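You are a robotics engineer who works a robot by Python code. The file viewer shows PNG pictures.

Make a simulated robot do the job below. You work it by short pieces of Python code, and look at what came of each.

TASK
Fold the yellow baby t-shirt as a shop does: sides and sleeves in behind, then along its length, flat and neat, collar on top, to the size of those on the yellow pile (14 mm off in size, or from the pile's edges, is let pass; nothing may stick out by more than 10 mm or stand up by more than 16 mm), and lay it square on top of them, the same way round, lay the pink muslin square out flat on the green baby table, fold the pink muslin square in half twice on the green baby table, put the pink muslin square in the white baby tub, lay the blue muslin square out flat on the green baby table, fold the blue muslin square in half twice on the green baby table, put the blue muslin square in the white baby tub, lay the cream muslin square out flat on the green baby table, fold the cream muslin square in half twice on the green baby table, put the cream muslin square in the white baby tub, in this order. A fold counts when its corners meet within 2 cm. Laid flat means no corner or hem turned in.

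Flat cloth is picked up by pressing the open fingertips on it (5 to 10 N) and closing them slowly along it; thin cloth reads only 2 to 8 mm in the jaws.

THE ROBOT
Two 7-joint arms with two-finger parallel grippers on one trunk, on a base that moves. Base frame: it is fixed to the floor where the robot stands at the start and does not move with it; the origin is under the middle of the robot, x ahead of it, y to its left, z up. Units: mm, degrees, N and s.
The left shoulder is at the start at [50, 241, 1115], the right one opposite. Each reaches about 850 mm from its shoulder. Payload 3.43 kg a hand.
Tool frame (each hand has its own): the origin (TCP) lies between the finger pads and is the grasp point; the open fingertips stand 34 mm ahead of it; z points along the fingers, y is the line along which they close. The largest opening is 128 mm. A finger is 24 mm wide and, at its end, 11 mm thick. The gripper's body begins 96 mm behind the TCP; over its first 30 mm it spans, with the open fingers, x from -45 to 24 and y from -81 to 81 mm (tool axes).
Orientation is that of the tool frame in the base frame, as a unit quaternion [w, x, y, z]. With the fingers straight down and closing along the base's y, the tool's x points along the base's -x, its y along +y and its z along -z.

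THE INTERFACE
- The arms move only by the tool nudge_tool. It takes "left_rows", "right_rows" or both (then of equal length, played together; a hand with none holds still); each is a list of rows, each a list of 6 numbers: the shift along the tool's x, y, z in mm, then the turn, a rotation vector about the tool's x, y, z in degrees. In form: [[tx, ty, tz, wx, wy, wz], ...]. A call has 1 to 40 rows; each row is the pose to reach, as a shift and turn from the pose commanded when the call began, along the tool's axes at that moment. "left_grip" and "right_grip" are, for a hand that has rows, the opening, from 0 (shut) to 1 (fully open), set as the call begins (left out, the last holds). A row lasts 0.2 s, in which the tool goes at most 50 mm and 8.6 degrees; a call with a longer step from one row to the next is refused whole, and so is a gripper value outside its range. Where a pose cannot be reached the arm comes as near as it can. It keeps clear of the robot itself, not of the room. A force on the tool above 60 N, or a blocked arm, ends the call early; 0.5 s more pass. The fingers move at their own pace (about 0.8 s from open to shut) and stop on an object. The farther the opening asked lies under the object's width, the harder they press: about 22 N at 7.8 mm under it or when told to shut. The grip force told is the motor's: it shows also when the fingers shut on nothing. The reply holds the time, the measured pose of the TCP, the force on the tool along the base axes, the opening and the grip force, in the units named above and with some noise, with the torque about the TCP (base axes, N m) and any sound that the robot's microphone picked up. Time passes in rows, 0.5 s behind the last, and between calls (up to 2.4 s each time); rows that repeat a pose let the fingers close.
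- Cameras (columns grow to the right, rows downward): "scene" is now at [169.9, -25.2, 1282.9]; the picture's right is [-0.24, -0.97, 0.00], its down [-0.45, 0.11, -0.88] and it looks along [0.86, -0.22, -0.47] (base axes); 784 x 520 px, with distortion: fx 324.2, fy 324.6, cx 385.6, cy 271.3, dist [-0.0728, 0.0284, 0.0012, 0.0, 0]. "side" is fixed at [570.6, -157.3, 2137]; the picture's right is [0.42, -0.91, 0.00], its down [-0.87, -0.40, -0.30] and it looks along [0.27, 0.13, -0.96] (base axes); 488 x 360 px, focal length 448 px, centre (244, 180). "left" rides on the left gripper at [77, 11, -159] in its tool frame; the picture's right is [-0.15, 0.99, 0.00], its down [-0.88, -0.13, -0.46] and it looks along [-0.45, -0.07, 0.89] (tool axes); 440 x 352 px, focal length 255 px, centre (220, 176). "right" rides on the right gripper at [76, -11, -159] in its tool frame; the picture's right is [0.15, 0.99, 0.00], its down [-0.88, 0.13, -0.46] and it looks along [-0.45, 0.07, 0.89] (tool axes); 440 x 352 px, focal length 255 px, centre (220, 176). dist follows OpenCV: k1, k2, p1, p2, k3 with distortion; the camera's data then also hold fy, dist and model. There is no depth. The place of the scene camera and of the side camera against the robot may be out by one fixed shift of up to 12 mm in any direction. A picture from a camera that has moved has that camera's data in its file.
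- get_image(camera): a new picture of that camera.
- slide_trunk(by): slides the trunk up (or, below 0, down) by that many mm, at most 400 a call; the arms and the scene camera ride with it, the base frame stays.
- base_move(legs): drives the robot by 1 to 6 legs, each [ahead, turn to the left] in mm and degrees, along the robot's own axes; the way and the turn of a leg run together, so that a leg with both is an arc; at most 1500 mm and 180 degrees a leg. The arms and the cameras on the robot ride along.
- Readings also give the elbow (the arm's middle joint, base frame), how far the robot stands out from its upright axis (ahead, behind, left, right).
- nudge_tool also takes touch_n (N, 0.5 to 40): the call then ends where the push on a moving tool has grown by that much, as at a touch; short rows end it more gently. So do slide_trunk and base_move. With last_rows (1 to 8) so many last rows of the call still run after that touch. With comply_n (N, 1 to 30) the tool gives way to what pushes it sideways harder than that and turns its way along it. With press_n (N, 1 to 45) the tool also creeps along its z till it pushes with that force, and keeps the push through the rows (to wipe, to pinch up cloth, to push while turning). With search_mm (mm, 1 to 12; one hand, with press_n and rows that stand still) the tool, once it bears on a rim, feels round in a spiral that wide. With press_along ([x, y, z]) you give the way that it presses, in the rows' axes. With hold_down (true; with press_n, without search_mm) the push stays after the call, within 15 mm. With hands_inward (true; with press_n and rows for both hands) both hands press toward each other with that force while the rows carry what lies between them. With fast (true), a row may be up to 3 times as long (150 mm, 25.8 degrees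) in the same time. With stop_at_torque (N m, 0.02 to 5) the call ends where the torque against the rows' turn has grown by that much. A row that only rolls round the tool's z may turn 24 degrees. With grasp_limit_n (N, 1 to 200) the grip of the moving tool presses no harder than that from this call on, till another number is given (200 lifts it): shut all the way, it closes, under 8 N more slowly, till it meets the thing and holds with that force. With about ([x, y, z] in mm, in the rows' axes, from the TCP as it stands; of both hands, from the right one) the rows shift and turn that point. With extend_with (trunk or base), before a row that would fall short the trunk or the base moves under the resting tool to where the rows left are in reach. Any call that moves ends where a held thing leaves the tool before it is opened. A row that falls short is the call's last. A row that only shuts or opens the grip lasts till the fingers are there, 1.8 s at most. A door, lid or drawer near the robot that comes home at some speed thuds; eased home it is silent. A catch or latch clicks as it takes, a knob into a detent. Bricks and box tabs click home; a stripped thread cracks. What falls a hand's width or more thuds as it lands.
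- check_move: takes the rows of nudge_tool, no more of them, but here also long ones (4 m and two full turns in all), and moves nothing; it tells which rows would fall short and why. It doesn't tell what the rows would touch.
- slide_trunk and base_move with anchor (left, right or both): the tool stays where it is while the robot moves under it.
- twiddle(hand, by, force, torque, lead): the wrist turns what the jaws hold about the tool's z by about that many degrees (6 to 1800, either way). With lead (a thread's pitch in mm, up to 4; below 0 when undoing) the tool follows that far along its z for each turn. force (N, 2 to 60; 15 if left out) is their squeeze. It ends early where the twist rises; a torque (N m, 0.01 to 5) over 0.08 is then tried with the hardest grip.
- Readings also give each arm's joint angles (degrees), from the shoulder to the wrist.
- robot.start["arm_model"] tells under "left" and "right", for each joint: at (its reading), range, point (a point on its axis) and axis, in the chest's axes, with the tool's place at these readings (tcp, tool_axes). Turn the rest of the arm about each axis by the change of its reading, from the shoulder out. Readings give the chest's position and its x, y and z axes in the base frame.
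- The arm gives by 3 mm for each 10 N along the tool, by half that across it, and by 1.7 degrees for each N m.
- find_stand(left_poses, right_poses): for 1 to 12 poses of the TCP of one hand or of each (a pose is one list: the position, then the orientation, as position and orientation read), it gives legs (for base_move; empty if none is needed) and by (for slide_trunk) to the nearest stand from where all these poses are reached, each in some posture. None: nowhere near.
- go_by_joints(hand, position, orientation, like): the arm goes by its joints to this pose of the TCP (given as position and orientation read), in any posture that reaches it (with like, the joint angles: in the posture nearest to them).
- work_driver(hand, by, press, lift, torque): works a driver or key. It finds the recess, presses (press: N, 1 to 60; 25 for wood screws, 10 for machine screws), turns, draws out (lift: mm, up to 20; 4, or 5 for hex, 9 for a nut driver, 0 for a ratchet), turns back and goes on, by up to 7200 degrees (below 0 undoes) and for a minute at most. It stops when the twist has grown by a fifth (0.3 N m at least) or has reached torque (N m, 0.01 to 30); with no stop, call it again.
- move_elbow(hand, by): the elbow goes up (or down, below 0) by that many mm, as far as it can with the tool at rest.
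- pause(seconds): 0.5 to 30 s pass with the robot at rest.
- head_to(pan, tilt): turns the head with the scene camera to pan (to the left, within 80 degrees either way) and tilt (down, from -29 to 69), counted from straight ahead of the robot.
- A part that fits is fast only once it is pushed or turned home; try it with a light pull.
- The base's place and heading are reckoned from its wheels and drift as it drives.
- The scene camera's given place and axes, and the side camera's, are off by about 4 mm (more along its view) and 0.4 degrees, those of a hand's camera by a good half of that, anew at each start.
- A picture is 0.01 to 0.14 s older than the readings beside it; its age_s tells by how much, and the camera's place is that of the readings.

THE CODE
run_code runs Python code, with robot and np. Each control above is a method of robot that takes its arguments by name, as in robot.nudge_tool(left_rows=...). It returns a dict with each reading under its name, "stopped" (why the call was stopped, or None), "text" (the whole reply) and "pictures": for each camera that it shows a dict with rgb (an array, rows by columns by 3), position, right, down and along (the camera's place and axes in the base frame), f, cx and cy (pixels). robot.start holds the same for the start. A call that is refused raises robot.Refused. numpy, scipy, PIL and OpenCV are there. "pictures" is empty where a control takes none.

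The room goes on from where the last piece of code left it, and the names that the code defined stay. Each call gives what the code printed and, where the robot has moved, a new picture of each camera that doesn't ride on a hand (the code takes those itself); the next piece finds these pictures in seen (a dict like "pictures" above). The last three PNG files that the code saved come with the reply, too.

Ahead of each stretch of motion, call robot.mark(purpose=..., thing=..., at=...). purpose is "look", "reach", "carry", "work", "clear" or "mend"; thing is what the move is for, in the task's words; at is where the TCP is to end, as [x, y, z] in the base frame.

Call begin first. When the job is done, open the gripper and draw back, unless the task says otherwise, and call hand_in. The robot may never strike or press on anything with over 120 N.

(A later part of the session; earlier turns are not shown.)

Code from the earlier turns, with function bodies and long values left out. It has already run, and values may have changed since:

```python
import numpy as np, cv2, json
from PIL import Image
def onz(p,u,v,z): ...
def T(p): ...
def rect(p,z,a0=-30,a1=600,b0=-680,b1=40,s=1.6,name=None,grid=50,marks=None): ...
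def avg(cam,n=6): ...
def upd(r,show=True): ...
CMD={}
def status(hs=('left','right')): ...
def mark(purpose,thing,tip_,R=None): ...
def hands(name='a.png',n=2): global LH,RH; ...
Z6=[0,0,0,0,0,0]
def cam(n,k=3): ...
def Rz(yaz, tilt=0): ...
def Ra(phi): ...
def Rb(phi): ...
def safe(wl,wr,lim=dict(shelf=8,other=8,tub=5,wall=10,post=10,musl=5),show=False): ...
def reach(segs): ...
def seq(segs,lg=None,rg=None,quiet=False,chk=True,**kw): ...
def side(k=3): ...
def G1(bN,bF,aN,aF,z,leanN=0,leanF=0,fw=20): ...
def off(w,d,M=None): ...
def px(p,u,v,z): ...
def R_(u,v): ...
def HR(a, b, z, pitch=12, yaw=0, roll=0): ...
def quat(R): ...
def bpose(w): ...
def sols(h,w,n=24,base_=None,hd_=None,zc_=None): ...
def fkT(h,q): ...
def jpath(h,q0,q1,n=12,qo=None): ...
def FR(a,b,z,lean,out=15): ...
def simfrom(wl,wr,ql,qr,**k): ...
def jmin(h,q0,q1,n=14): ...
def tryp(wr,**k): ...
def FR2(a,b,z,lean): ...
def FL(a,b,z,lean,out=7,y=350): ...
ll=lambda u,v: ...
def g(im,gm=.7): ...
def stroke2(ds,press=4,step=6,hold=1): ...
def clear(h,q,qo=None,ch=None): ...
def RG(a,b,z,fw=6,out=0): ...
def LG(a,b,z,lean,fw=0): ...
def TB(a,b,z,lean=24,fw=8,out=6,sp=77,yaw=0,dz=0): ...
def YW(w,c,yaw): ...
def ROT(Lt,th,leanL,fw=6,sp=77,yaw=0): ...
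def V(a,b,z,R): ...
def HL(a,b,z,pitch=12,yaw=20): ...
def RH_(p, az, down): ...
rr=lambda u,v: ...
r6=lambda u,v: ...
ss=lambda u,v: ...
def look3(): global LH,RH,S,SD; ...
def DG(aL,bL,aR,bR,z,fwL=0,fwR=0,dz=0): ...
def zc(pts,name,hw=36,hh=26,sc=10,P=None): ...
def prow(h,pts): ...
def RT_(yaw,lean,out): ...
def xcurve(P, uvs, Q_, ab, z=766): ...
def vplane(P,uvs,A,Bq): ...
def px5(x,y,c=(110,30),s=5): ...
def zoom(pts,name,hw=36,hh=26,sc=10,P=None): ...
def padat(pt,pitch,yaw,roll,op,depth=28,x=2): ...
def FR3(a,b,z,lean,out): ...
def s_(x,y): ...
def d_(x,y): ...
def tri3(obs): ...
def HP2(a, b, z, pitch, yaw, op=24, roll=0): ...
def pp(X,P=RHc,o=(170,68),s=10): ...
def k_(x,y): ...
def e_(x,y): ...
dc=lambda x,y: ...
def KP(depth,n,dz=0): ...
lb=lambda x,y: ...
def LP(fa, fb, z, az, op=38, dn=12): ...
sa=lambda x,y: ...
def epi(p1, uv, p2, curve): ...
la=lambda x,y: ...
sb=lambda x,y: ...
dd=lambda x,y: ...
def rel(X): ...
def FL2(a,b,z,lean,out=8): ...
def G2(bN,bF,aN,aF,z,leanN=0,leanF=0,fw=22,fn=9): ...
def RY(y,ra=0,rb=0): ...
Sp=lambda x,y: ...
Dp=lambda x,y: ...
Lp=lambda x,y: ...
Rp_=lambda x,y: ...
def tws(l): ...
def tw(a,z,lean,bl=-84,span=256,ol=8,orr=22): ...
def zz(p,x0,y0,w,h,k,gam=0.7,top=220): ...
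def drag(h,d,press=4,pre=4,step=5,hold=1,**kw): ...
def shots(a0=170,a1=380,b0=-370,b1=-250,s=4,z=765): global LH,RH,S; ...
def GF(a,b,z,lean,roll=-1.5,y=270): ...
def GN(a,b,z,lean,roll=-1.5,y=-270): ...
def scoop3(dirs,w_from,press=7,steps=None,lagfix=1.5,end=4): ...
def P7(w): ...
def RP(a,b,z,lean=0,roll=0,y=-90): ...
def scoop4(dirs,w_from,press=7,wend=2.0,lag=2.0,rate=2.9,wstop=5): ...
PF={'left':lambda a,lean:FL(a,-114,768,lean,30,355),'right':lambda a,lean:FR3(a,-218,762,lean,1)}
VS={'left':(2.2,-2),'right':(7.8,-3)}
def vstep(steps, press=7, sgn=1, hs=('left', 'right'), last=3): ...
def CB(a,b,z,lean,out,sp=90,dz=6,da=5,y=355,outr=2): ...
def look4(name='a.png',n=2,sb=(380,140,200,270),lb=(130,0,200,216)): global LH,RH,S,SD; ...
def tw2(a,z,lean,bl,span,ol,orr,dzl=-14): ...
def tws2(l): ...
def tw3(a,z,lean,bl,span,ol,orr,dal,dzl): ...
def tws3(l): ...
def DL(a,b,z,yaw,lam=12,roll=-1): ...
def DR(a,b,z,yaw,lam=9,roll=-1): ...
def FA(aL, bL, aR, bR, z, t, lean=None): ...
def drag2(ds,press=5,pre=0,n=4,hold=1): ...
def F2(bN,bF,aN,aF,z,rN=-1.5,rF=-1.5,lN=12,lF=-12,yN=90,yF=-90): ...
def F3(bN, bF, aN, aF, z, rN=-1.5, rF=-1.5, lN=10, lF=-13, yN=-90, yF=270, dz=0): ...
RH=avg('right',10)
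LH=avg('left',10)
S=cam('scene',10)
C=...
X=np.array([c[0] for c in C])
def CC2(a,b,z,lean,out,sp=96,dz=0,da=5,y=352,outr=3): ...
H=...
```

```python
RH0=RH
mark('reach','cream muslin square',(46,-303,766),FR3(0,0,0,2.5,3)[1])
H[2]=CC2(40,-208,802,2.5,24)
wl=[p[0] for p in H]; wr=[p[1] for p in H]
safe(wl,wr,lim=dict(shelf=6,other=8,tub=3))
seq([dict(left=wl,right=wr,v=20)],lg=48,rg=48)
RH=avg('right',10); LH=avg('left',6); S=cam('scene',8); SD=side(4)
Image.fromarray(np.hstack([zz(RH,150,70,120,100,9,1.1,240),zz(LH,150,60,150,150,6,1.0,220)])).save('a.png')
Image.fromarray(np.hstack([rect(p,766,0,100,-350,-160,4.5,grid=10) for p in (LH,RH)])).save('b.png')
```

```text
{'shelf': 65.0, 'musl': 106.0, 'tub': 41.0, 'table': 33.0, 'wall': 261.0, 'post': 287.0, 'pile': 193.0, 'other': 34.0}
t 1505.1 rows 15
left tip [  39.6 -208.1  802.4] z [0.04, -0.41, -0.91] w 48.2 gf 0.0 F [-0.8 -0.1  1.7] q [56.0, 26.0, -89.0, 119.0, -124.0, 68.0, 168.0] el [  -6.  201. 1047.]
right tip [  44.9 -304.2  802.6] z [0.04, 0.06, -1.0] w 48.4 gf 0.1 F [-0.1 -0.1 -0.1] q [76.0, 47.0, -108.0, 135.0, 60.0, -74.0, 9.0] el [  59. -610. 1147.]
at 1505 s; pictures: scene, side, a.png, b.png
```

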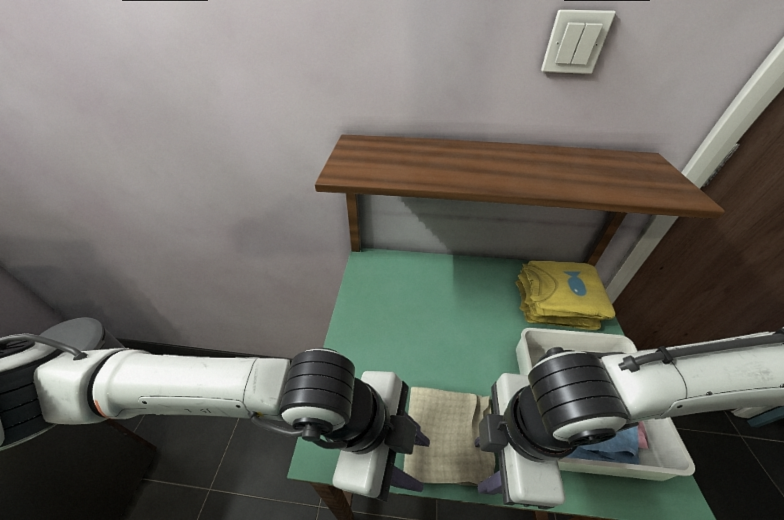

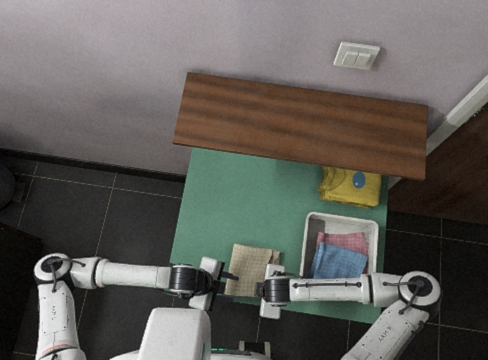

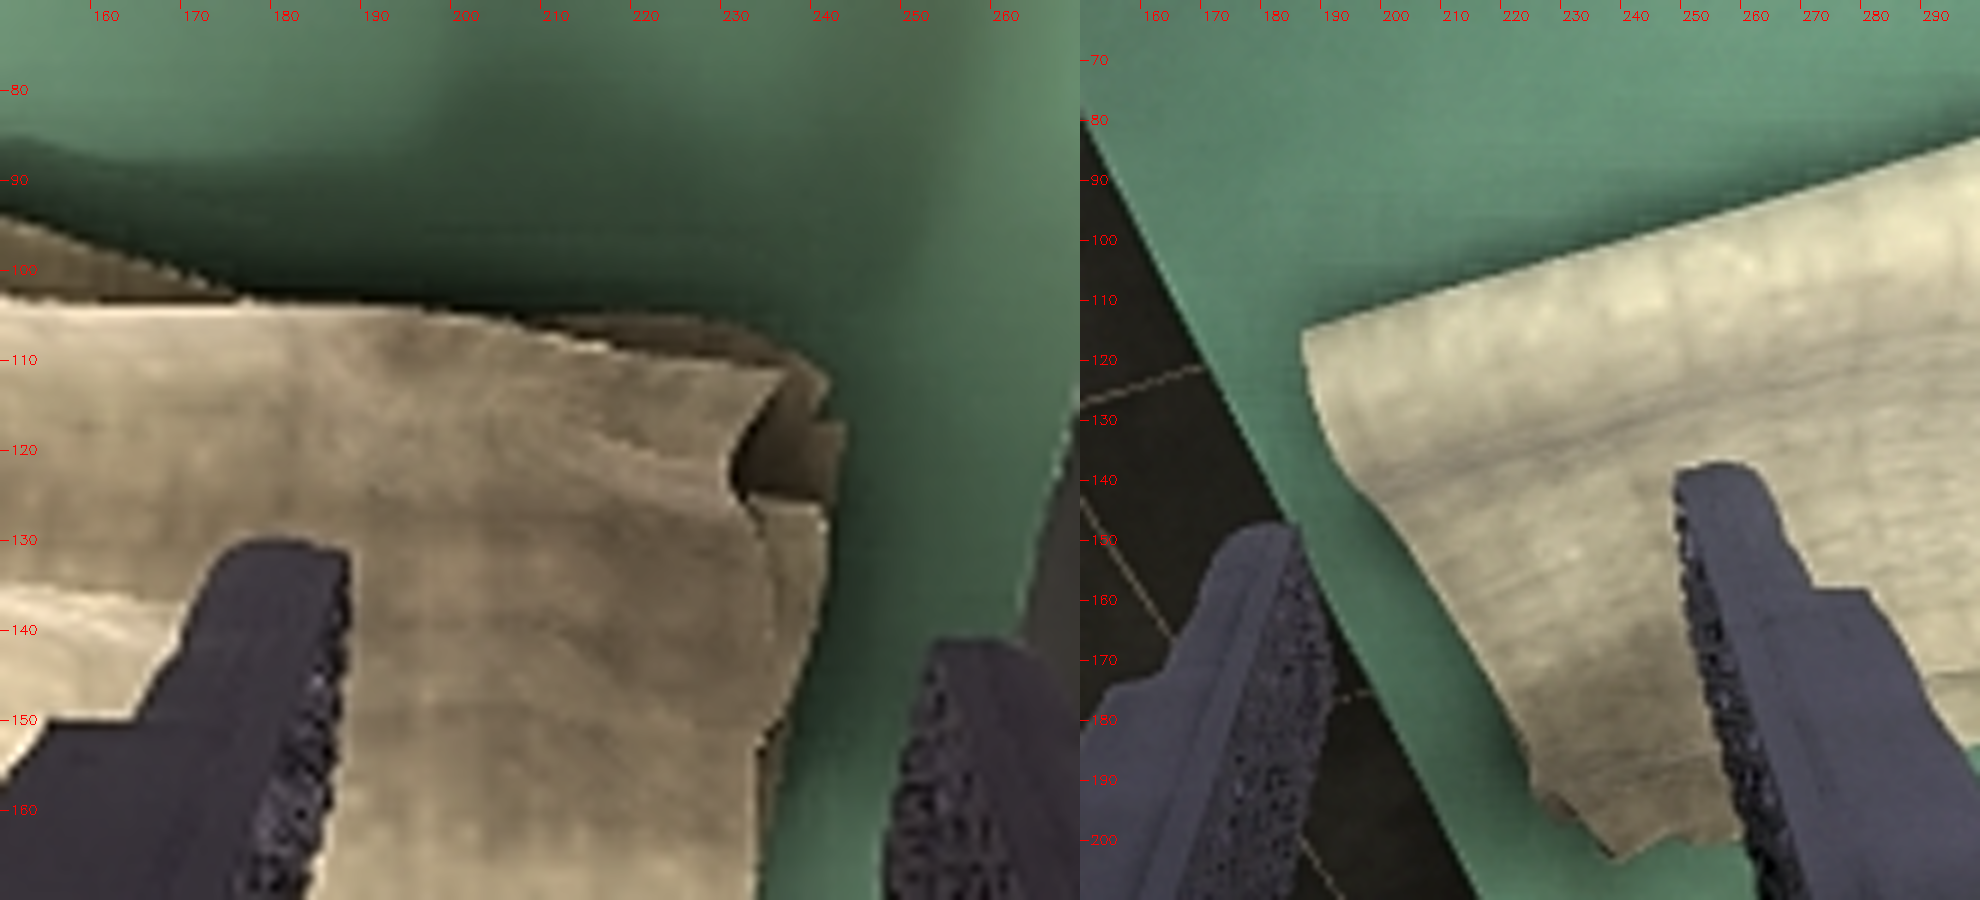

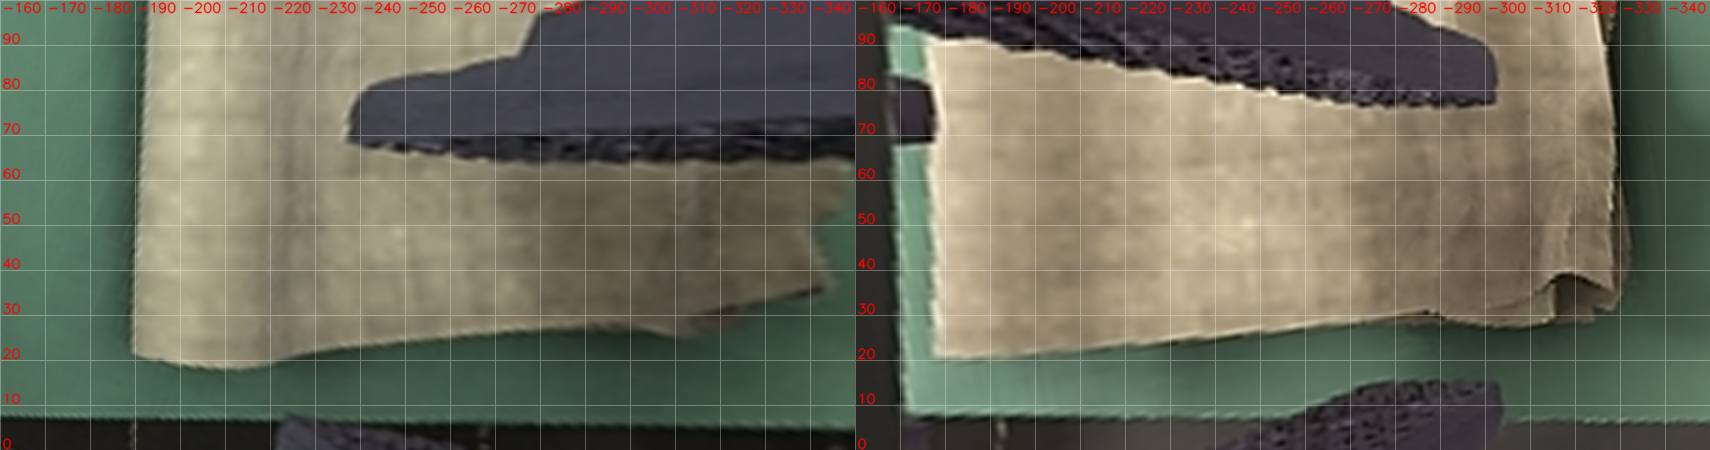

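```python
C=[tri3([(RH0,(212,146)),(RH,(244,117))]),tri3([(RH0,(217,145)),(RH,(242.5,112.5))]),tri3([(RH0,(205,146)),(RH,(241,126))]),tri3([(RH0,(218,142.5)),(RH,(237,111))]),tri3([(LH,(239,203)),(RH,(237,111))])]
for c in C: print(c)
X=np.array([c[0] for c in C]); print(np.linalg.norm(X[:,None]-X[None],axis=2).round(1))
print([j['range'] for j in robot.start['arm_model']['left']['joints']] if 'joints' in robot.start['arm_model']['left'] else robot.start['arm_model']['left'].keys())
print('fold2 near end',tri3([(LH,(187,115)),(S,(403.5,481.5))]))
```

```text
(array([  26.6, -318.6,  747.7]), [0.4, 0.4])
(array([  29.3, -323.8,  751. ]), [0.2, 0.2])
(array([  28.4, -312.6,  758.6]), [0.7, 0.7])
(array([  34.4, -325.5,  757.2]), [1.1, 1.1])
(array([  36.5, -330.9,  773.8]), [0.3, 0.3])
[[ 0.   6.7 12.6 14.1 30.5]
 [ 6.7  0.  13.6  8.2 24.9]
 [12.6 13.6  0.  14.3 25.1]
 [14.1  8.2 14.3  0.  17.6]
 [30.5 24.9 25.1 17.6  0. ]]
dict_keys(['at', 'range', 'point', 'axis', 'slides', 'tcp', 'tool_axes'])
fold2 near end (array([  20.7, -188.2,  766.2]), [1.3, 1.3])
at 1505 s; pictures: none, as the robot has not moved
```

```python
print(robot.start['arm_model']['left']['range'])
gl=lambda a,lean,z=768: FL(a,-218,z,lean,24,352)
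gr=lambda a,lean,z=765.5: FR3(a,-303,z,lean,2)
wl=[gl(40,2.2),gl(64,4.5),FL(72,-218,800,8,24,352),FL(100,-222,880,12,27,352)]; wr=[gr(48,2.2),gr(72,4.5),FR3(80,-303,797,8,2),FR3(108,-307,877,12,2)]
safe(wl,wr,lim=dict(shelf=6,other=8,tub=3),show=True)
print(reach([dict(left=wl,right=wr,v=15)]))
```

```text
[[-66.0, 170.0], [-23.0, 147.0], [-147.0, 147.0], [2.0, 144.0], [-164.0, 164.0], [-115.0, 115.0], [-172.0, 172.0]]
0 0.0 e 0.0 0.0 [  37   23  -70  119 -132   83  157] [ 65  48 -96 135  58 -81   5] [252, 292, 76, 34, 448, 434, 269, 66]
0 1.0 e 0.0 0.0 [  31   20  -68  114 -137   81  151] [ 58  46 -95 129  52 -81   3] [260, 299, 77, 0, 445, 435, 256, 53]
1 1.0 e 0.0 0.0 [  33   20  -69  112 -137   79  150] [ 58  46 -94 127  51 -80   1] [244, 285, 77, 0, 426, 418, 240, 53]
2 1.0 e 0.0 0.0 [  35   20  -68  116 -138   83  152] [ 65  47 -97 132  52 -82   5] [237, 276, 77, 30, 427, 419, 252, 53]
3 1.0 e 0.0 0.0 [  46   20  -66  121 -130   85  157] [  84   48 -100  137   65  -83    7] [206, 244, 86, 108, 408, 399, 242, 60]
{'shelf': 206.0, 'musl': 244.0, 'tub': 76.0, 'table': 0.0, 'wall': 408.0, 'post': 399.0, 'pile': 240.0, 'other': 53.0}
(14, 'every row is in reach')
at 1505 s; pictures: scene, side
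```

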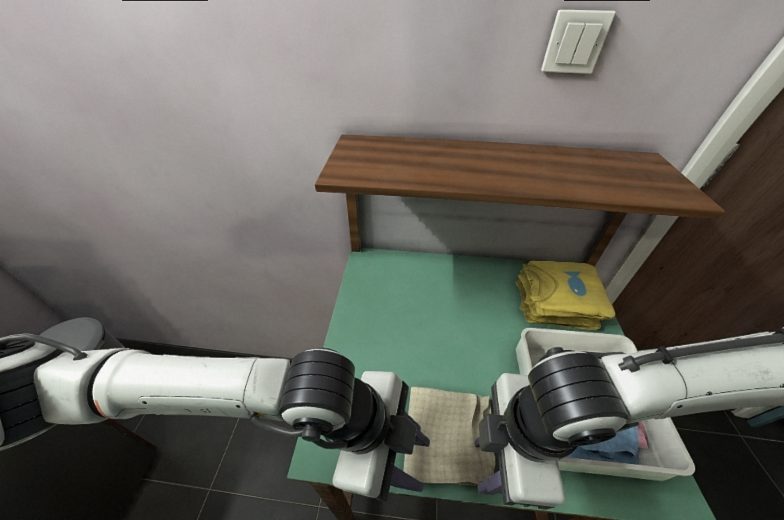

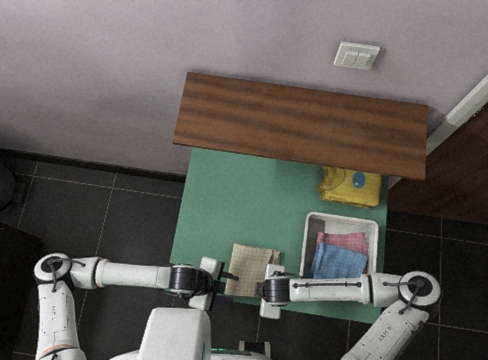

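```python
gl=lambda a,lean,z=769: FL(a,-218,z,lean-3.2,24,352)
print('tilt',np.degrees(np.arcsin(gl(0,2.2)[1][2,1])).round(1),np.degrees(np.arcsin(gr(0,2.2)[1][2,1])).round(1))
seq([dict(left=[gl(39,2.2)],right=[gr(47.5,2.2,766)],v=10)],lg=52,rg=52,quiet=True)
upd(robot.nudge_tool(left_rows=[Z6]*5,right_rows=[Z6]*5,press_n=8)); CMD['left']=CMD['right']=None; status()
RH=avg('right',4); LH=avg('left',4)
Image.fromarray(np.hstack([zz(LH,140,70,170,150,5,1.0,220),zz(RH,140,70,170,150,5,1.0,255)])).save('a.png')
```

```text
tilt 2.3 -2.2
left tip [  38.5 -219.8  766.2] z [-0.02, -0.41, -0.91] w 52.4 gf 0.2 F [ 1.1  4.  10.4] q [50.0, 23.0, -87.0, 112.0, -124.0, 68.0, 162.0] el [ -18.  184. 1019.]
right tip [  46.8 -302.4  762. ] z [0.04, 0.04, -1.0] w 52.2 gf 0.1 F [-1.6 -0.5  8.1] q [71.0, 44.0, -111.0, 129.0, 54.0, -72.0, 9.0] el [  62. -597. 1125.]
at 1508 s; pictures: scene, side, a.png
```

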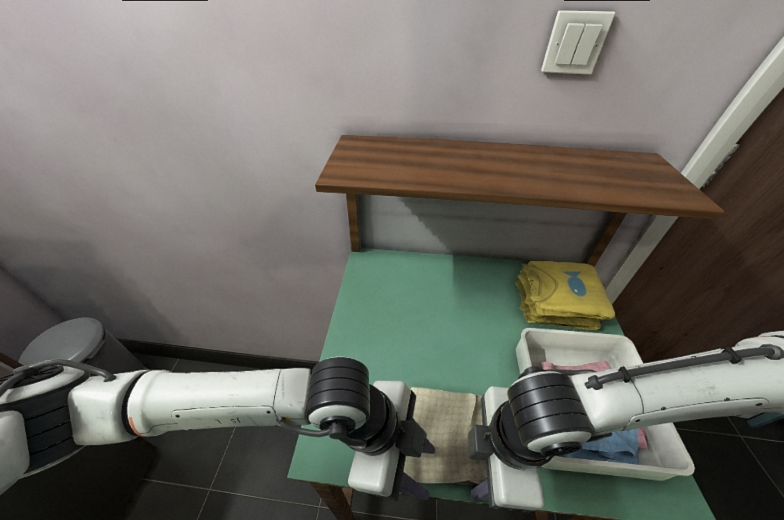

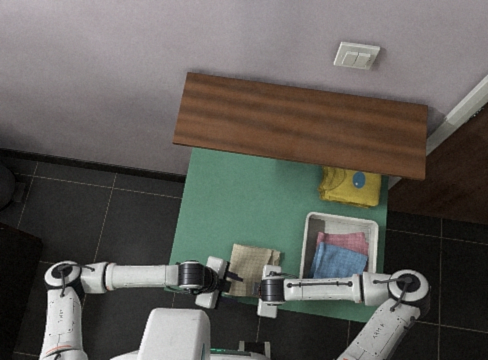

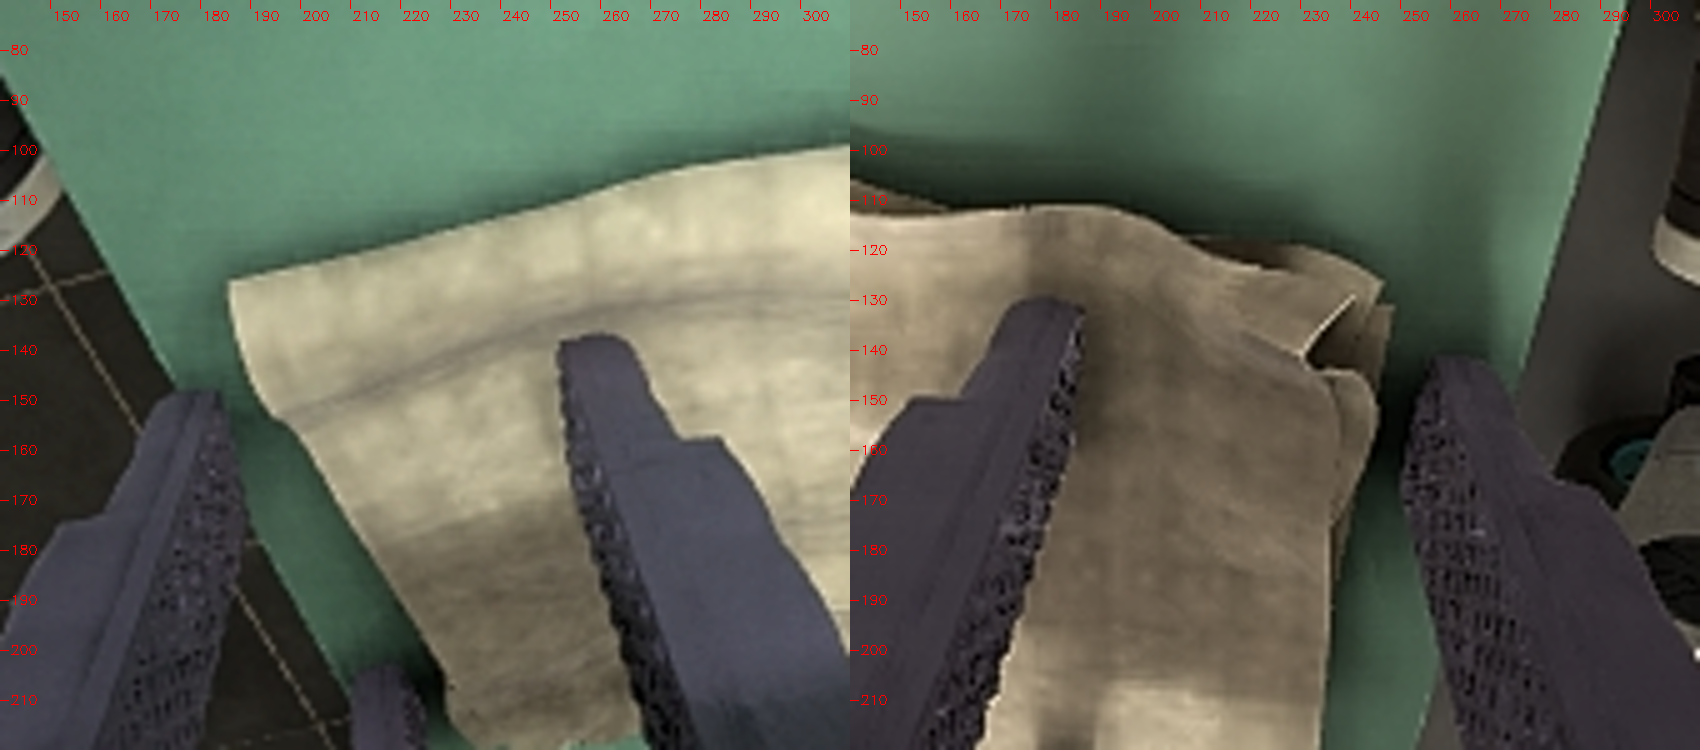

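```python
PF['left']=gl; PF['right']=gr; VS['left']=(52,2.2); VS['right']=(52,2.2)
vstep([(44,2.5),(36,2.9),(28,3.4),(21,4),(14,4.6),(0,4.6)],press=8,sgn=-1,last=4)
status()
RH=avg('right',4); LH=avg('left',4); S=cam('scene',4)
Image.fromarray(np.hstack([zz(LH,140,70,170,150,5,1.0,220),zz(RH,140,70,170,150,5,1.0,255)])).save('a.png')
Image.fromarray(zz(S,385,375,130,125,8,1.0,255)).save('b.png')
```

```text
1508.5 44 [([42.2, -220.7, 766.1], 44.2, -0.9, 5.5), ([51.1, -302.5, 762.0], 44.2, 2.6, 8.1)]
1509.0 36 [([44.6, -221.3, 766.1], 34.2, -0.4, 9.2), ([54.0, -302.4, 762.2], 34.2, 2.9, 7.7)]
1509.5 28 [([47.7, -222.2, 766.3], 26.4, 0.1, 9.3), ([56.9, -302.2, 762.4], 26.2, 2.9, 7.7)]
1510.1 21 [([52.2, -222.4, 766.4], 19.4, 0.5, 7.7), ([61.1, -302.0, 762.4], 19.6, 3.8, 7.3)]
1511.6 14 [([55.9, -222.6, 766.4], 13.6, 1.4, 7.6), ([64.4, -301.6, 762.5], 13.2, 4.2, 6.7)]
1512.6 0 [([60.0, -223.0, 766.7], 7.2, 1.0, 9.1), ([68.4, -301.5, 762.6], 8.6, 4.1, 7.4)]
left tip [  60.  -223.   766.7] z [0.02, -0.42, -0.91] w 7.2 gf 8.6 F [-4.9 -1.   9.1] q [50.0, 22.0, -86.0, 109.0, -124.0, 66.0, 160.0] el [ -16.  182. 1021.]
right tip [  68.4 -301.5  762.6] z [0.07, 0.04, -1.0] w 8.6 gf 17.1 F [-5.4 -0.3  7.4] q [72.0, 44.0, -110.0, 127.0, 54.0, -71.0, 7.0] el [  63. -597. 1128.]
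at 1513 s; pictures: scene, side, a.png, b.png
```

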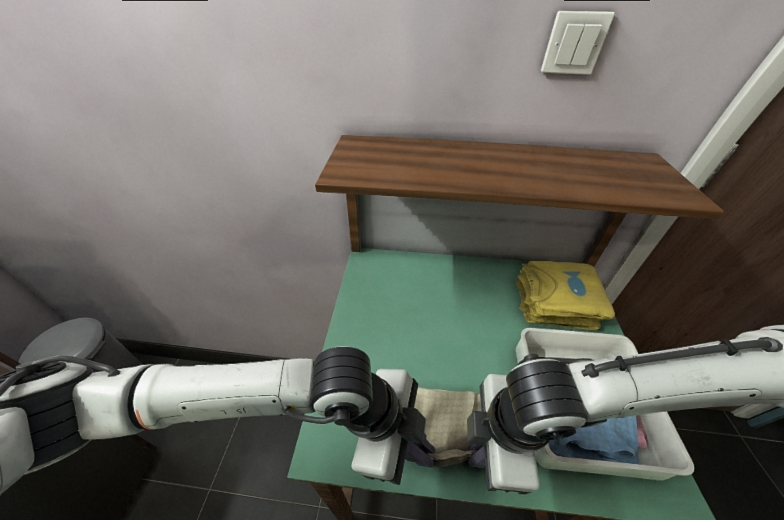

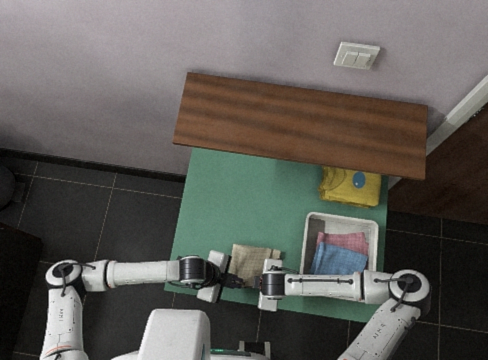

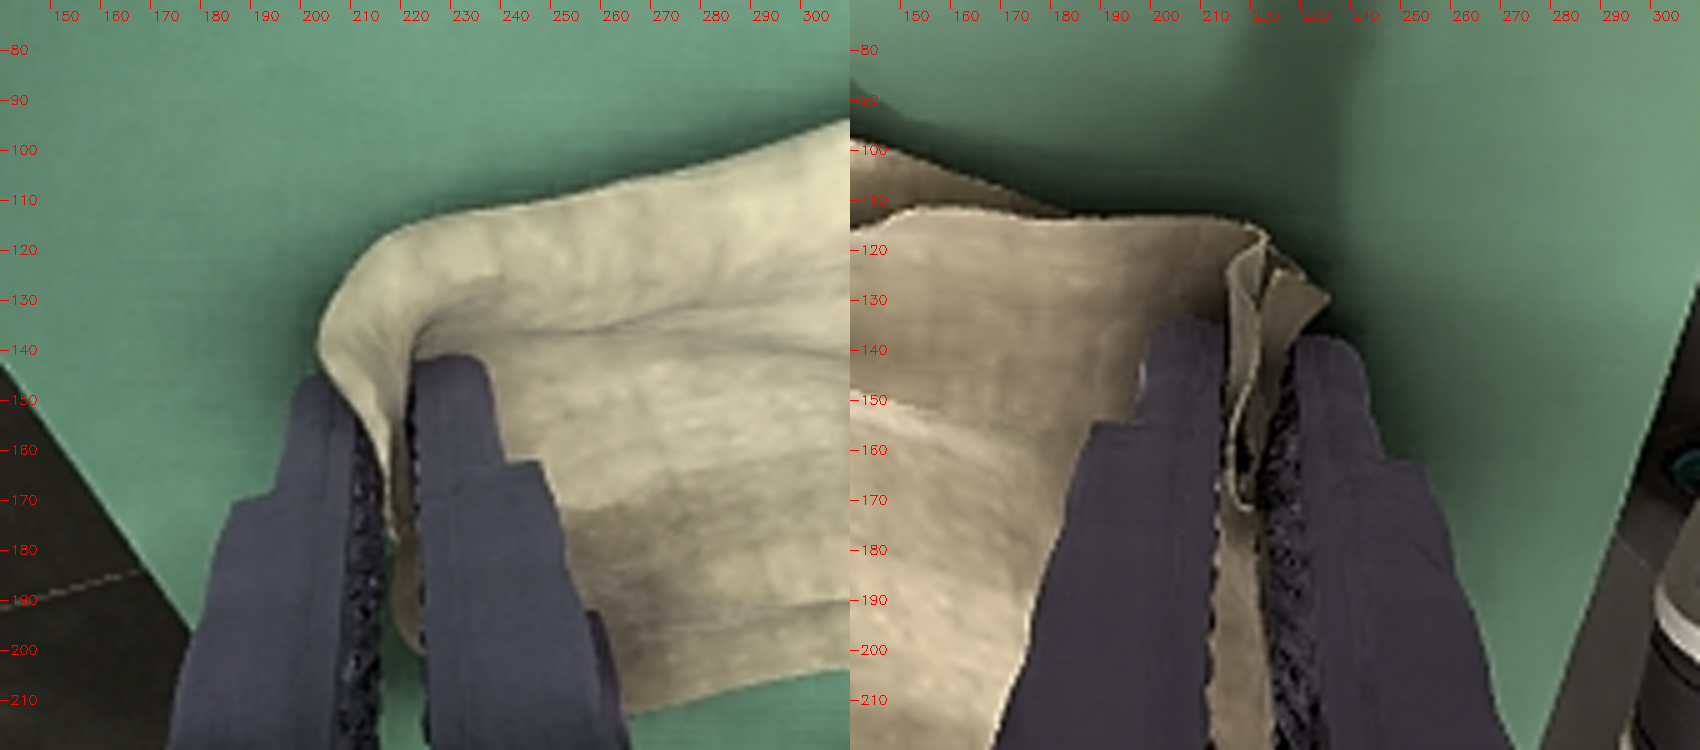

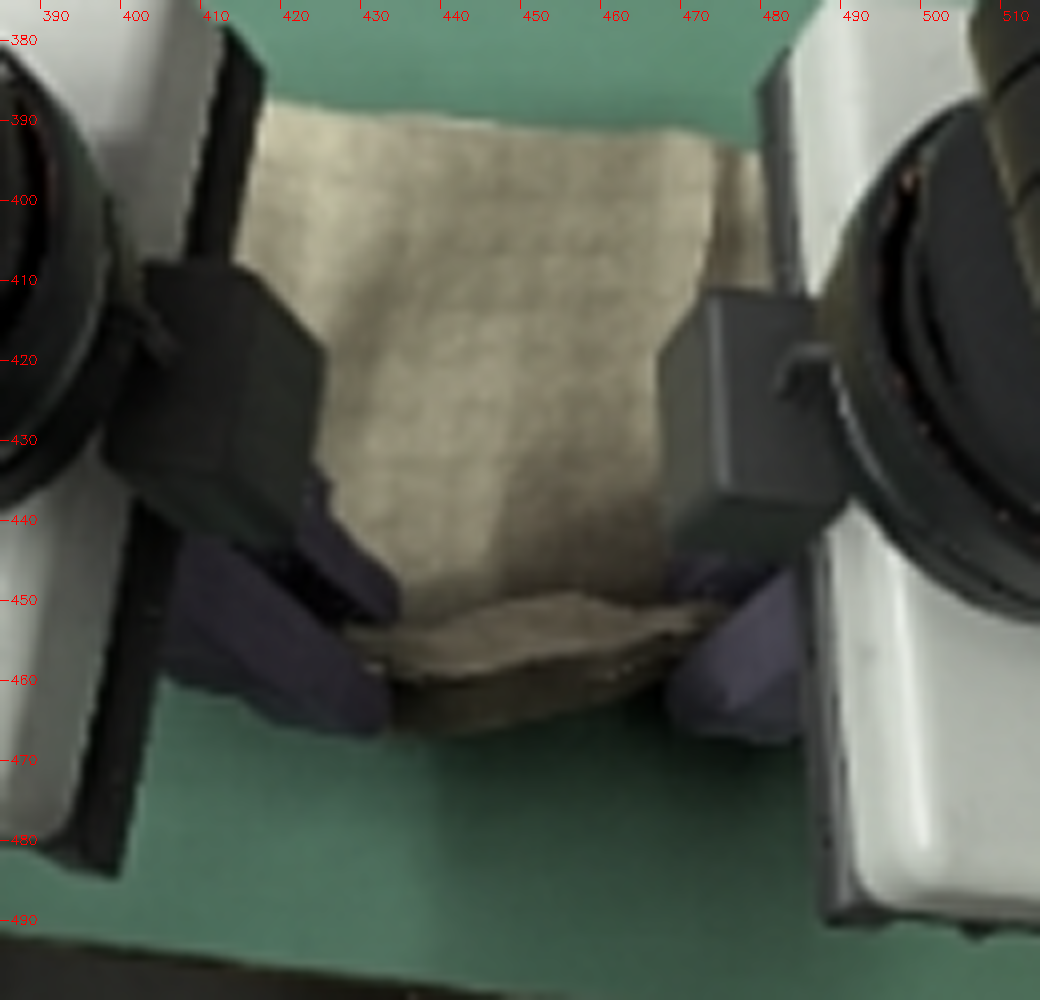

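```python
mark('carry','cream muslin square',(112,-536,795),FR3(0,0,0,12,2)[1])
wl=[FL(62,-222.5,780,2,24,352),FL(74,-222.5,808,6,25,352)]; wr=[FR3(70,-301.5,776,5,2),FR3(82,-302,804,8,2)]
seq([dict(left=wl,right=wr,v=8)])
RH=avg('right',4); LH=avg('left',4); S=cam('scene',4)
Image.fromarray(np.hstack([zz(LH,140,40,200,180,5,1.0,220),zz(RH,90,40,180,180,5,0.9,255)])).save('a.png')
Image.fromarray(zz(S,385,375,130,125,8,0.8,255)).save('b.png')
```

```text
t 1515.4 rows 8
left tip [  76.6 -221.2  806.5] z [0.1, -0.41, -0.91] w 3.2 gf 22.2 F [ 0.4 -1.3  1.4] q [53.0, 23.0, -84.0, 115.0, -127.0, 70.0, 164.0] el [  -7.  185. 1034.]
right tip [  84.4 -302.7  803. ] z [0.14, 0.03, -0.99] w 4.0 gf 7.2 F [-2.  -0.2 -1.6] q [76.0, 45.0, -107.0, 132.0, 56.0, -76.0, 9.0] el [  65. -602. 1146.]
at 1515 s; pictures: scene, side, a.png, b.png
```

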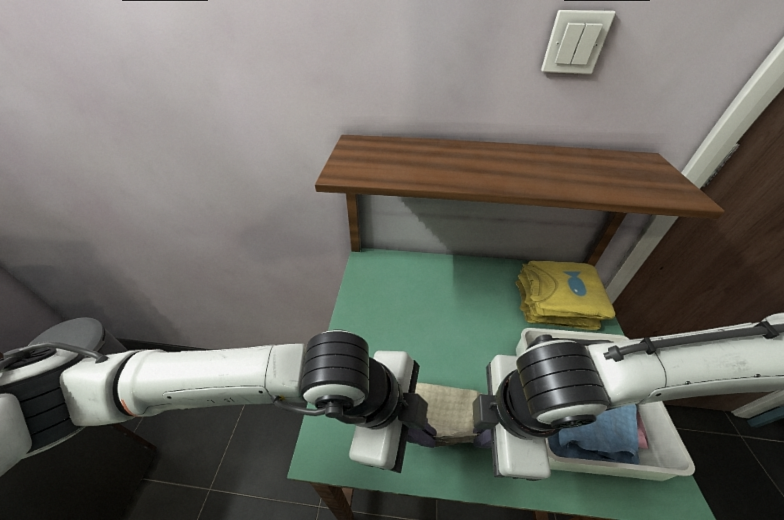

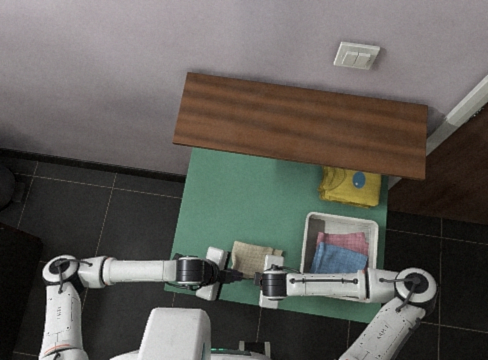

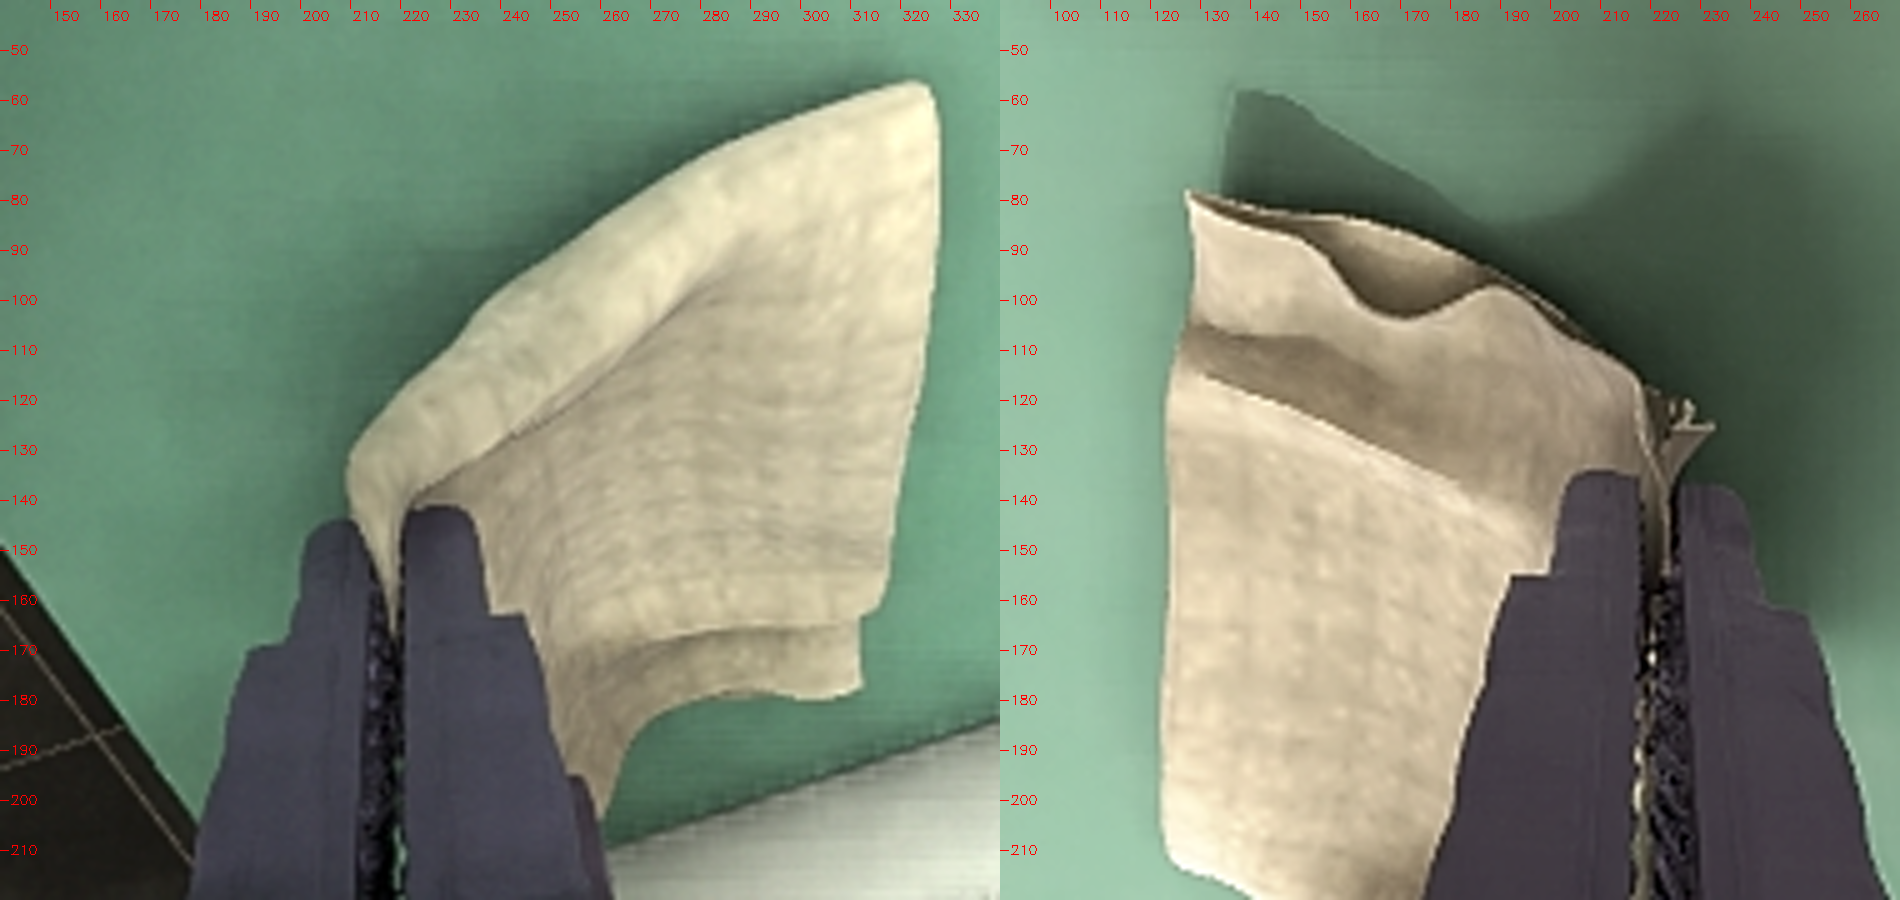

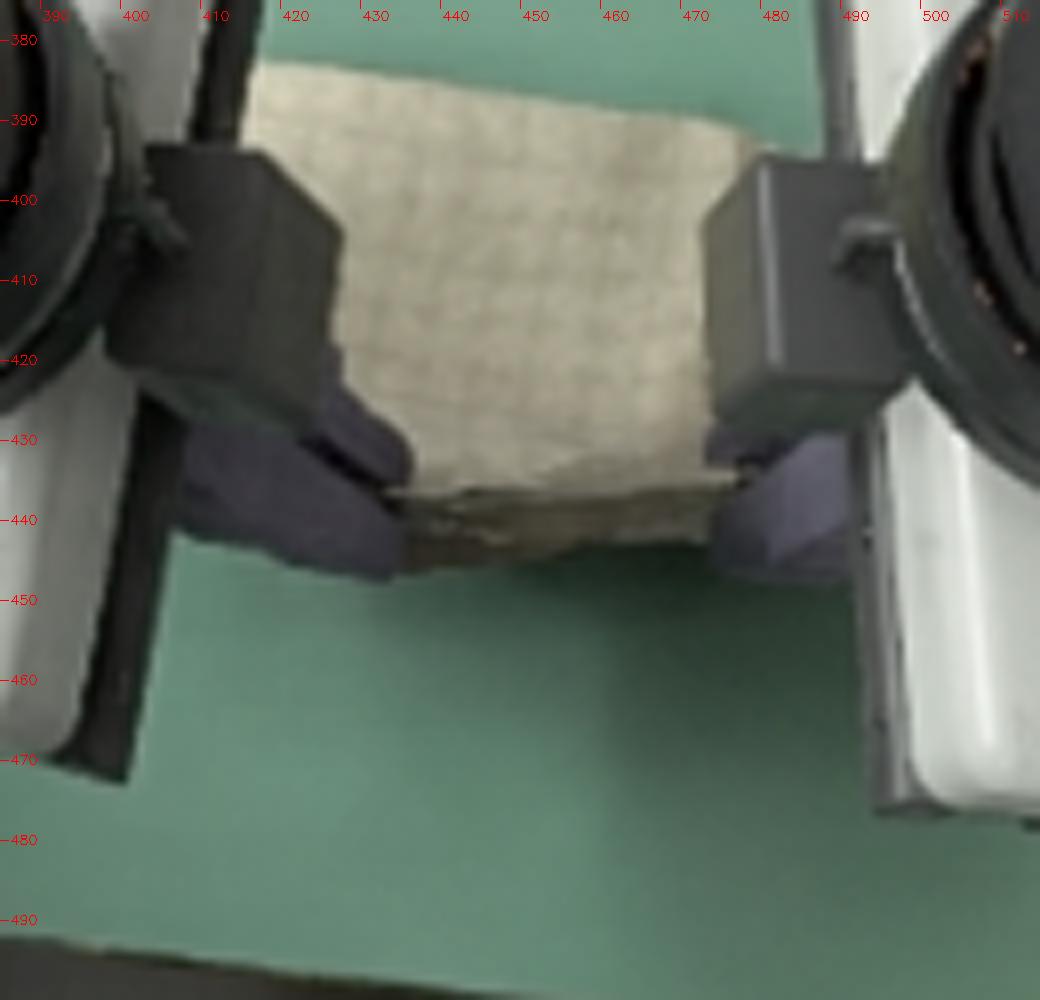

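```python
def CD(a,b,z,lean,out,dz=-3.5,da=7.5,sp=81,y=352): return FL(a,b,z,lean-2,out,y),FR3(a+da,b-sp,z+dz,lean,2)
P=[CD(112,-226,870,12,27),CD(135,-275,940,16,30),CD(155,-390,950,20,34),CD(168,-458,935,22,37),CD(170,-461,905,22,37)]
P2=[CD(160,-461,865,21,37),CD(143,-461,828,19,36),CD(132,-461,803,16,35)]
wl=[p[0] for p in P+P2]; wr=[p[1] for p in P+P2]
safe(wl,wr,lim=dict(shelf=6,other=8,tub=3))
print(reach([dict(left=wl,right=wr,v=20)]))
seq([dict(left=wl[:5],right=wr[:5],v=19)])
RH=avg('right',3); LH=avg('left',3); S=cam('scene',3); SD=side(3)
hands('a.png')
Image.fromarray(np.hstack([zz(S,500,290,240,220,4),cv2.resize(rect(SD,800,20,320,-660,-360,3,grid=20),(880,880))])).save('b.png')
```

```text
{'shelf': 149.0, 'musl': 185.0, 'tub': 30.0, 'table': 28.0, 'wall': 352.0, 'post': 384.0, 'pile': 156.0, 'other': 50.0}
(27, 'every row is in reach')
t 1520.4 rows 23
left tip [ 169.  -461.3  904.5] z [0.28, -0.6, -0.75] w 3.2 gf 21.9 F [ 0.  -1.4  1.7] q [63.0, -14.0, -82.0, 80.0, -133.0, 59.0, 161.0] el [  41.   -5. 1073.]
right tip [ 177.3 -541.1  902.1] z [0.38, 0.03, -0.92] w 4.0 gf 7.2 F [-0.6  0.9 -1.5] q [86.0, 96.0, -98.0, 131.0, 67.0, -63.0, -44.0] el [-160. -731. 1205.]
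at 1521 s; pictures: scene, side, a.png, b.png
```

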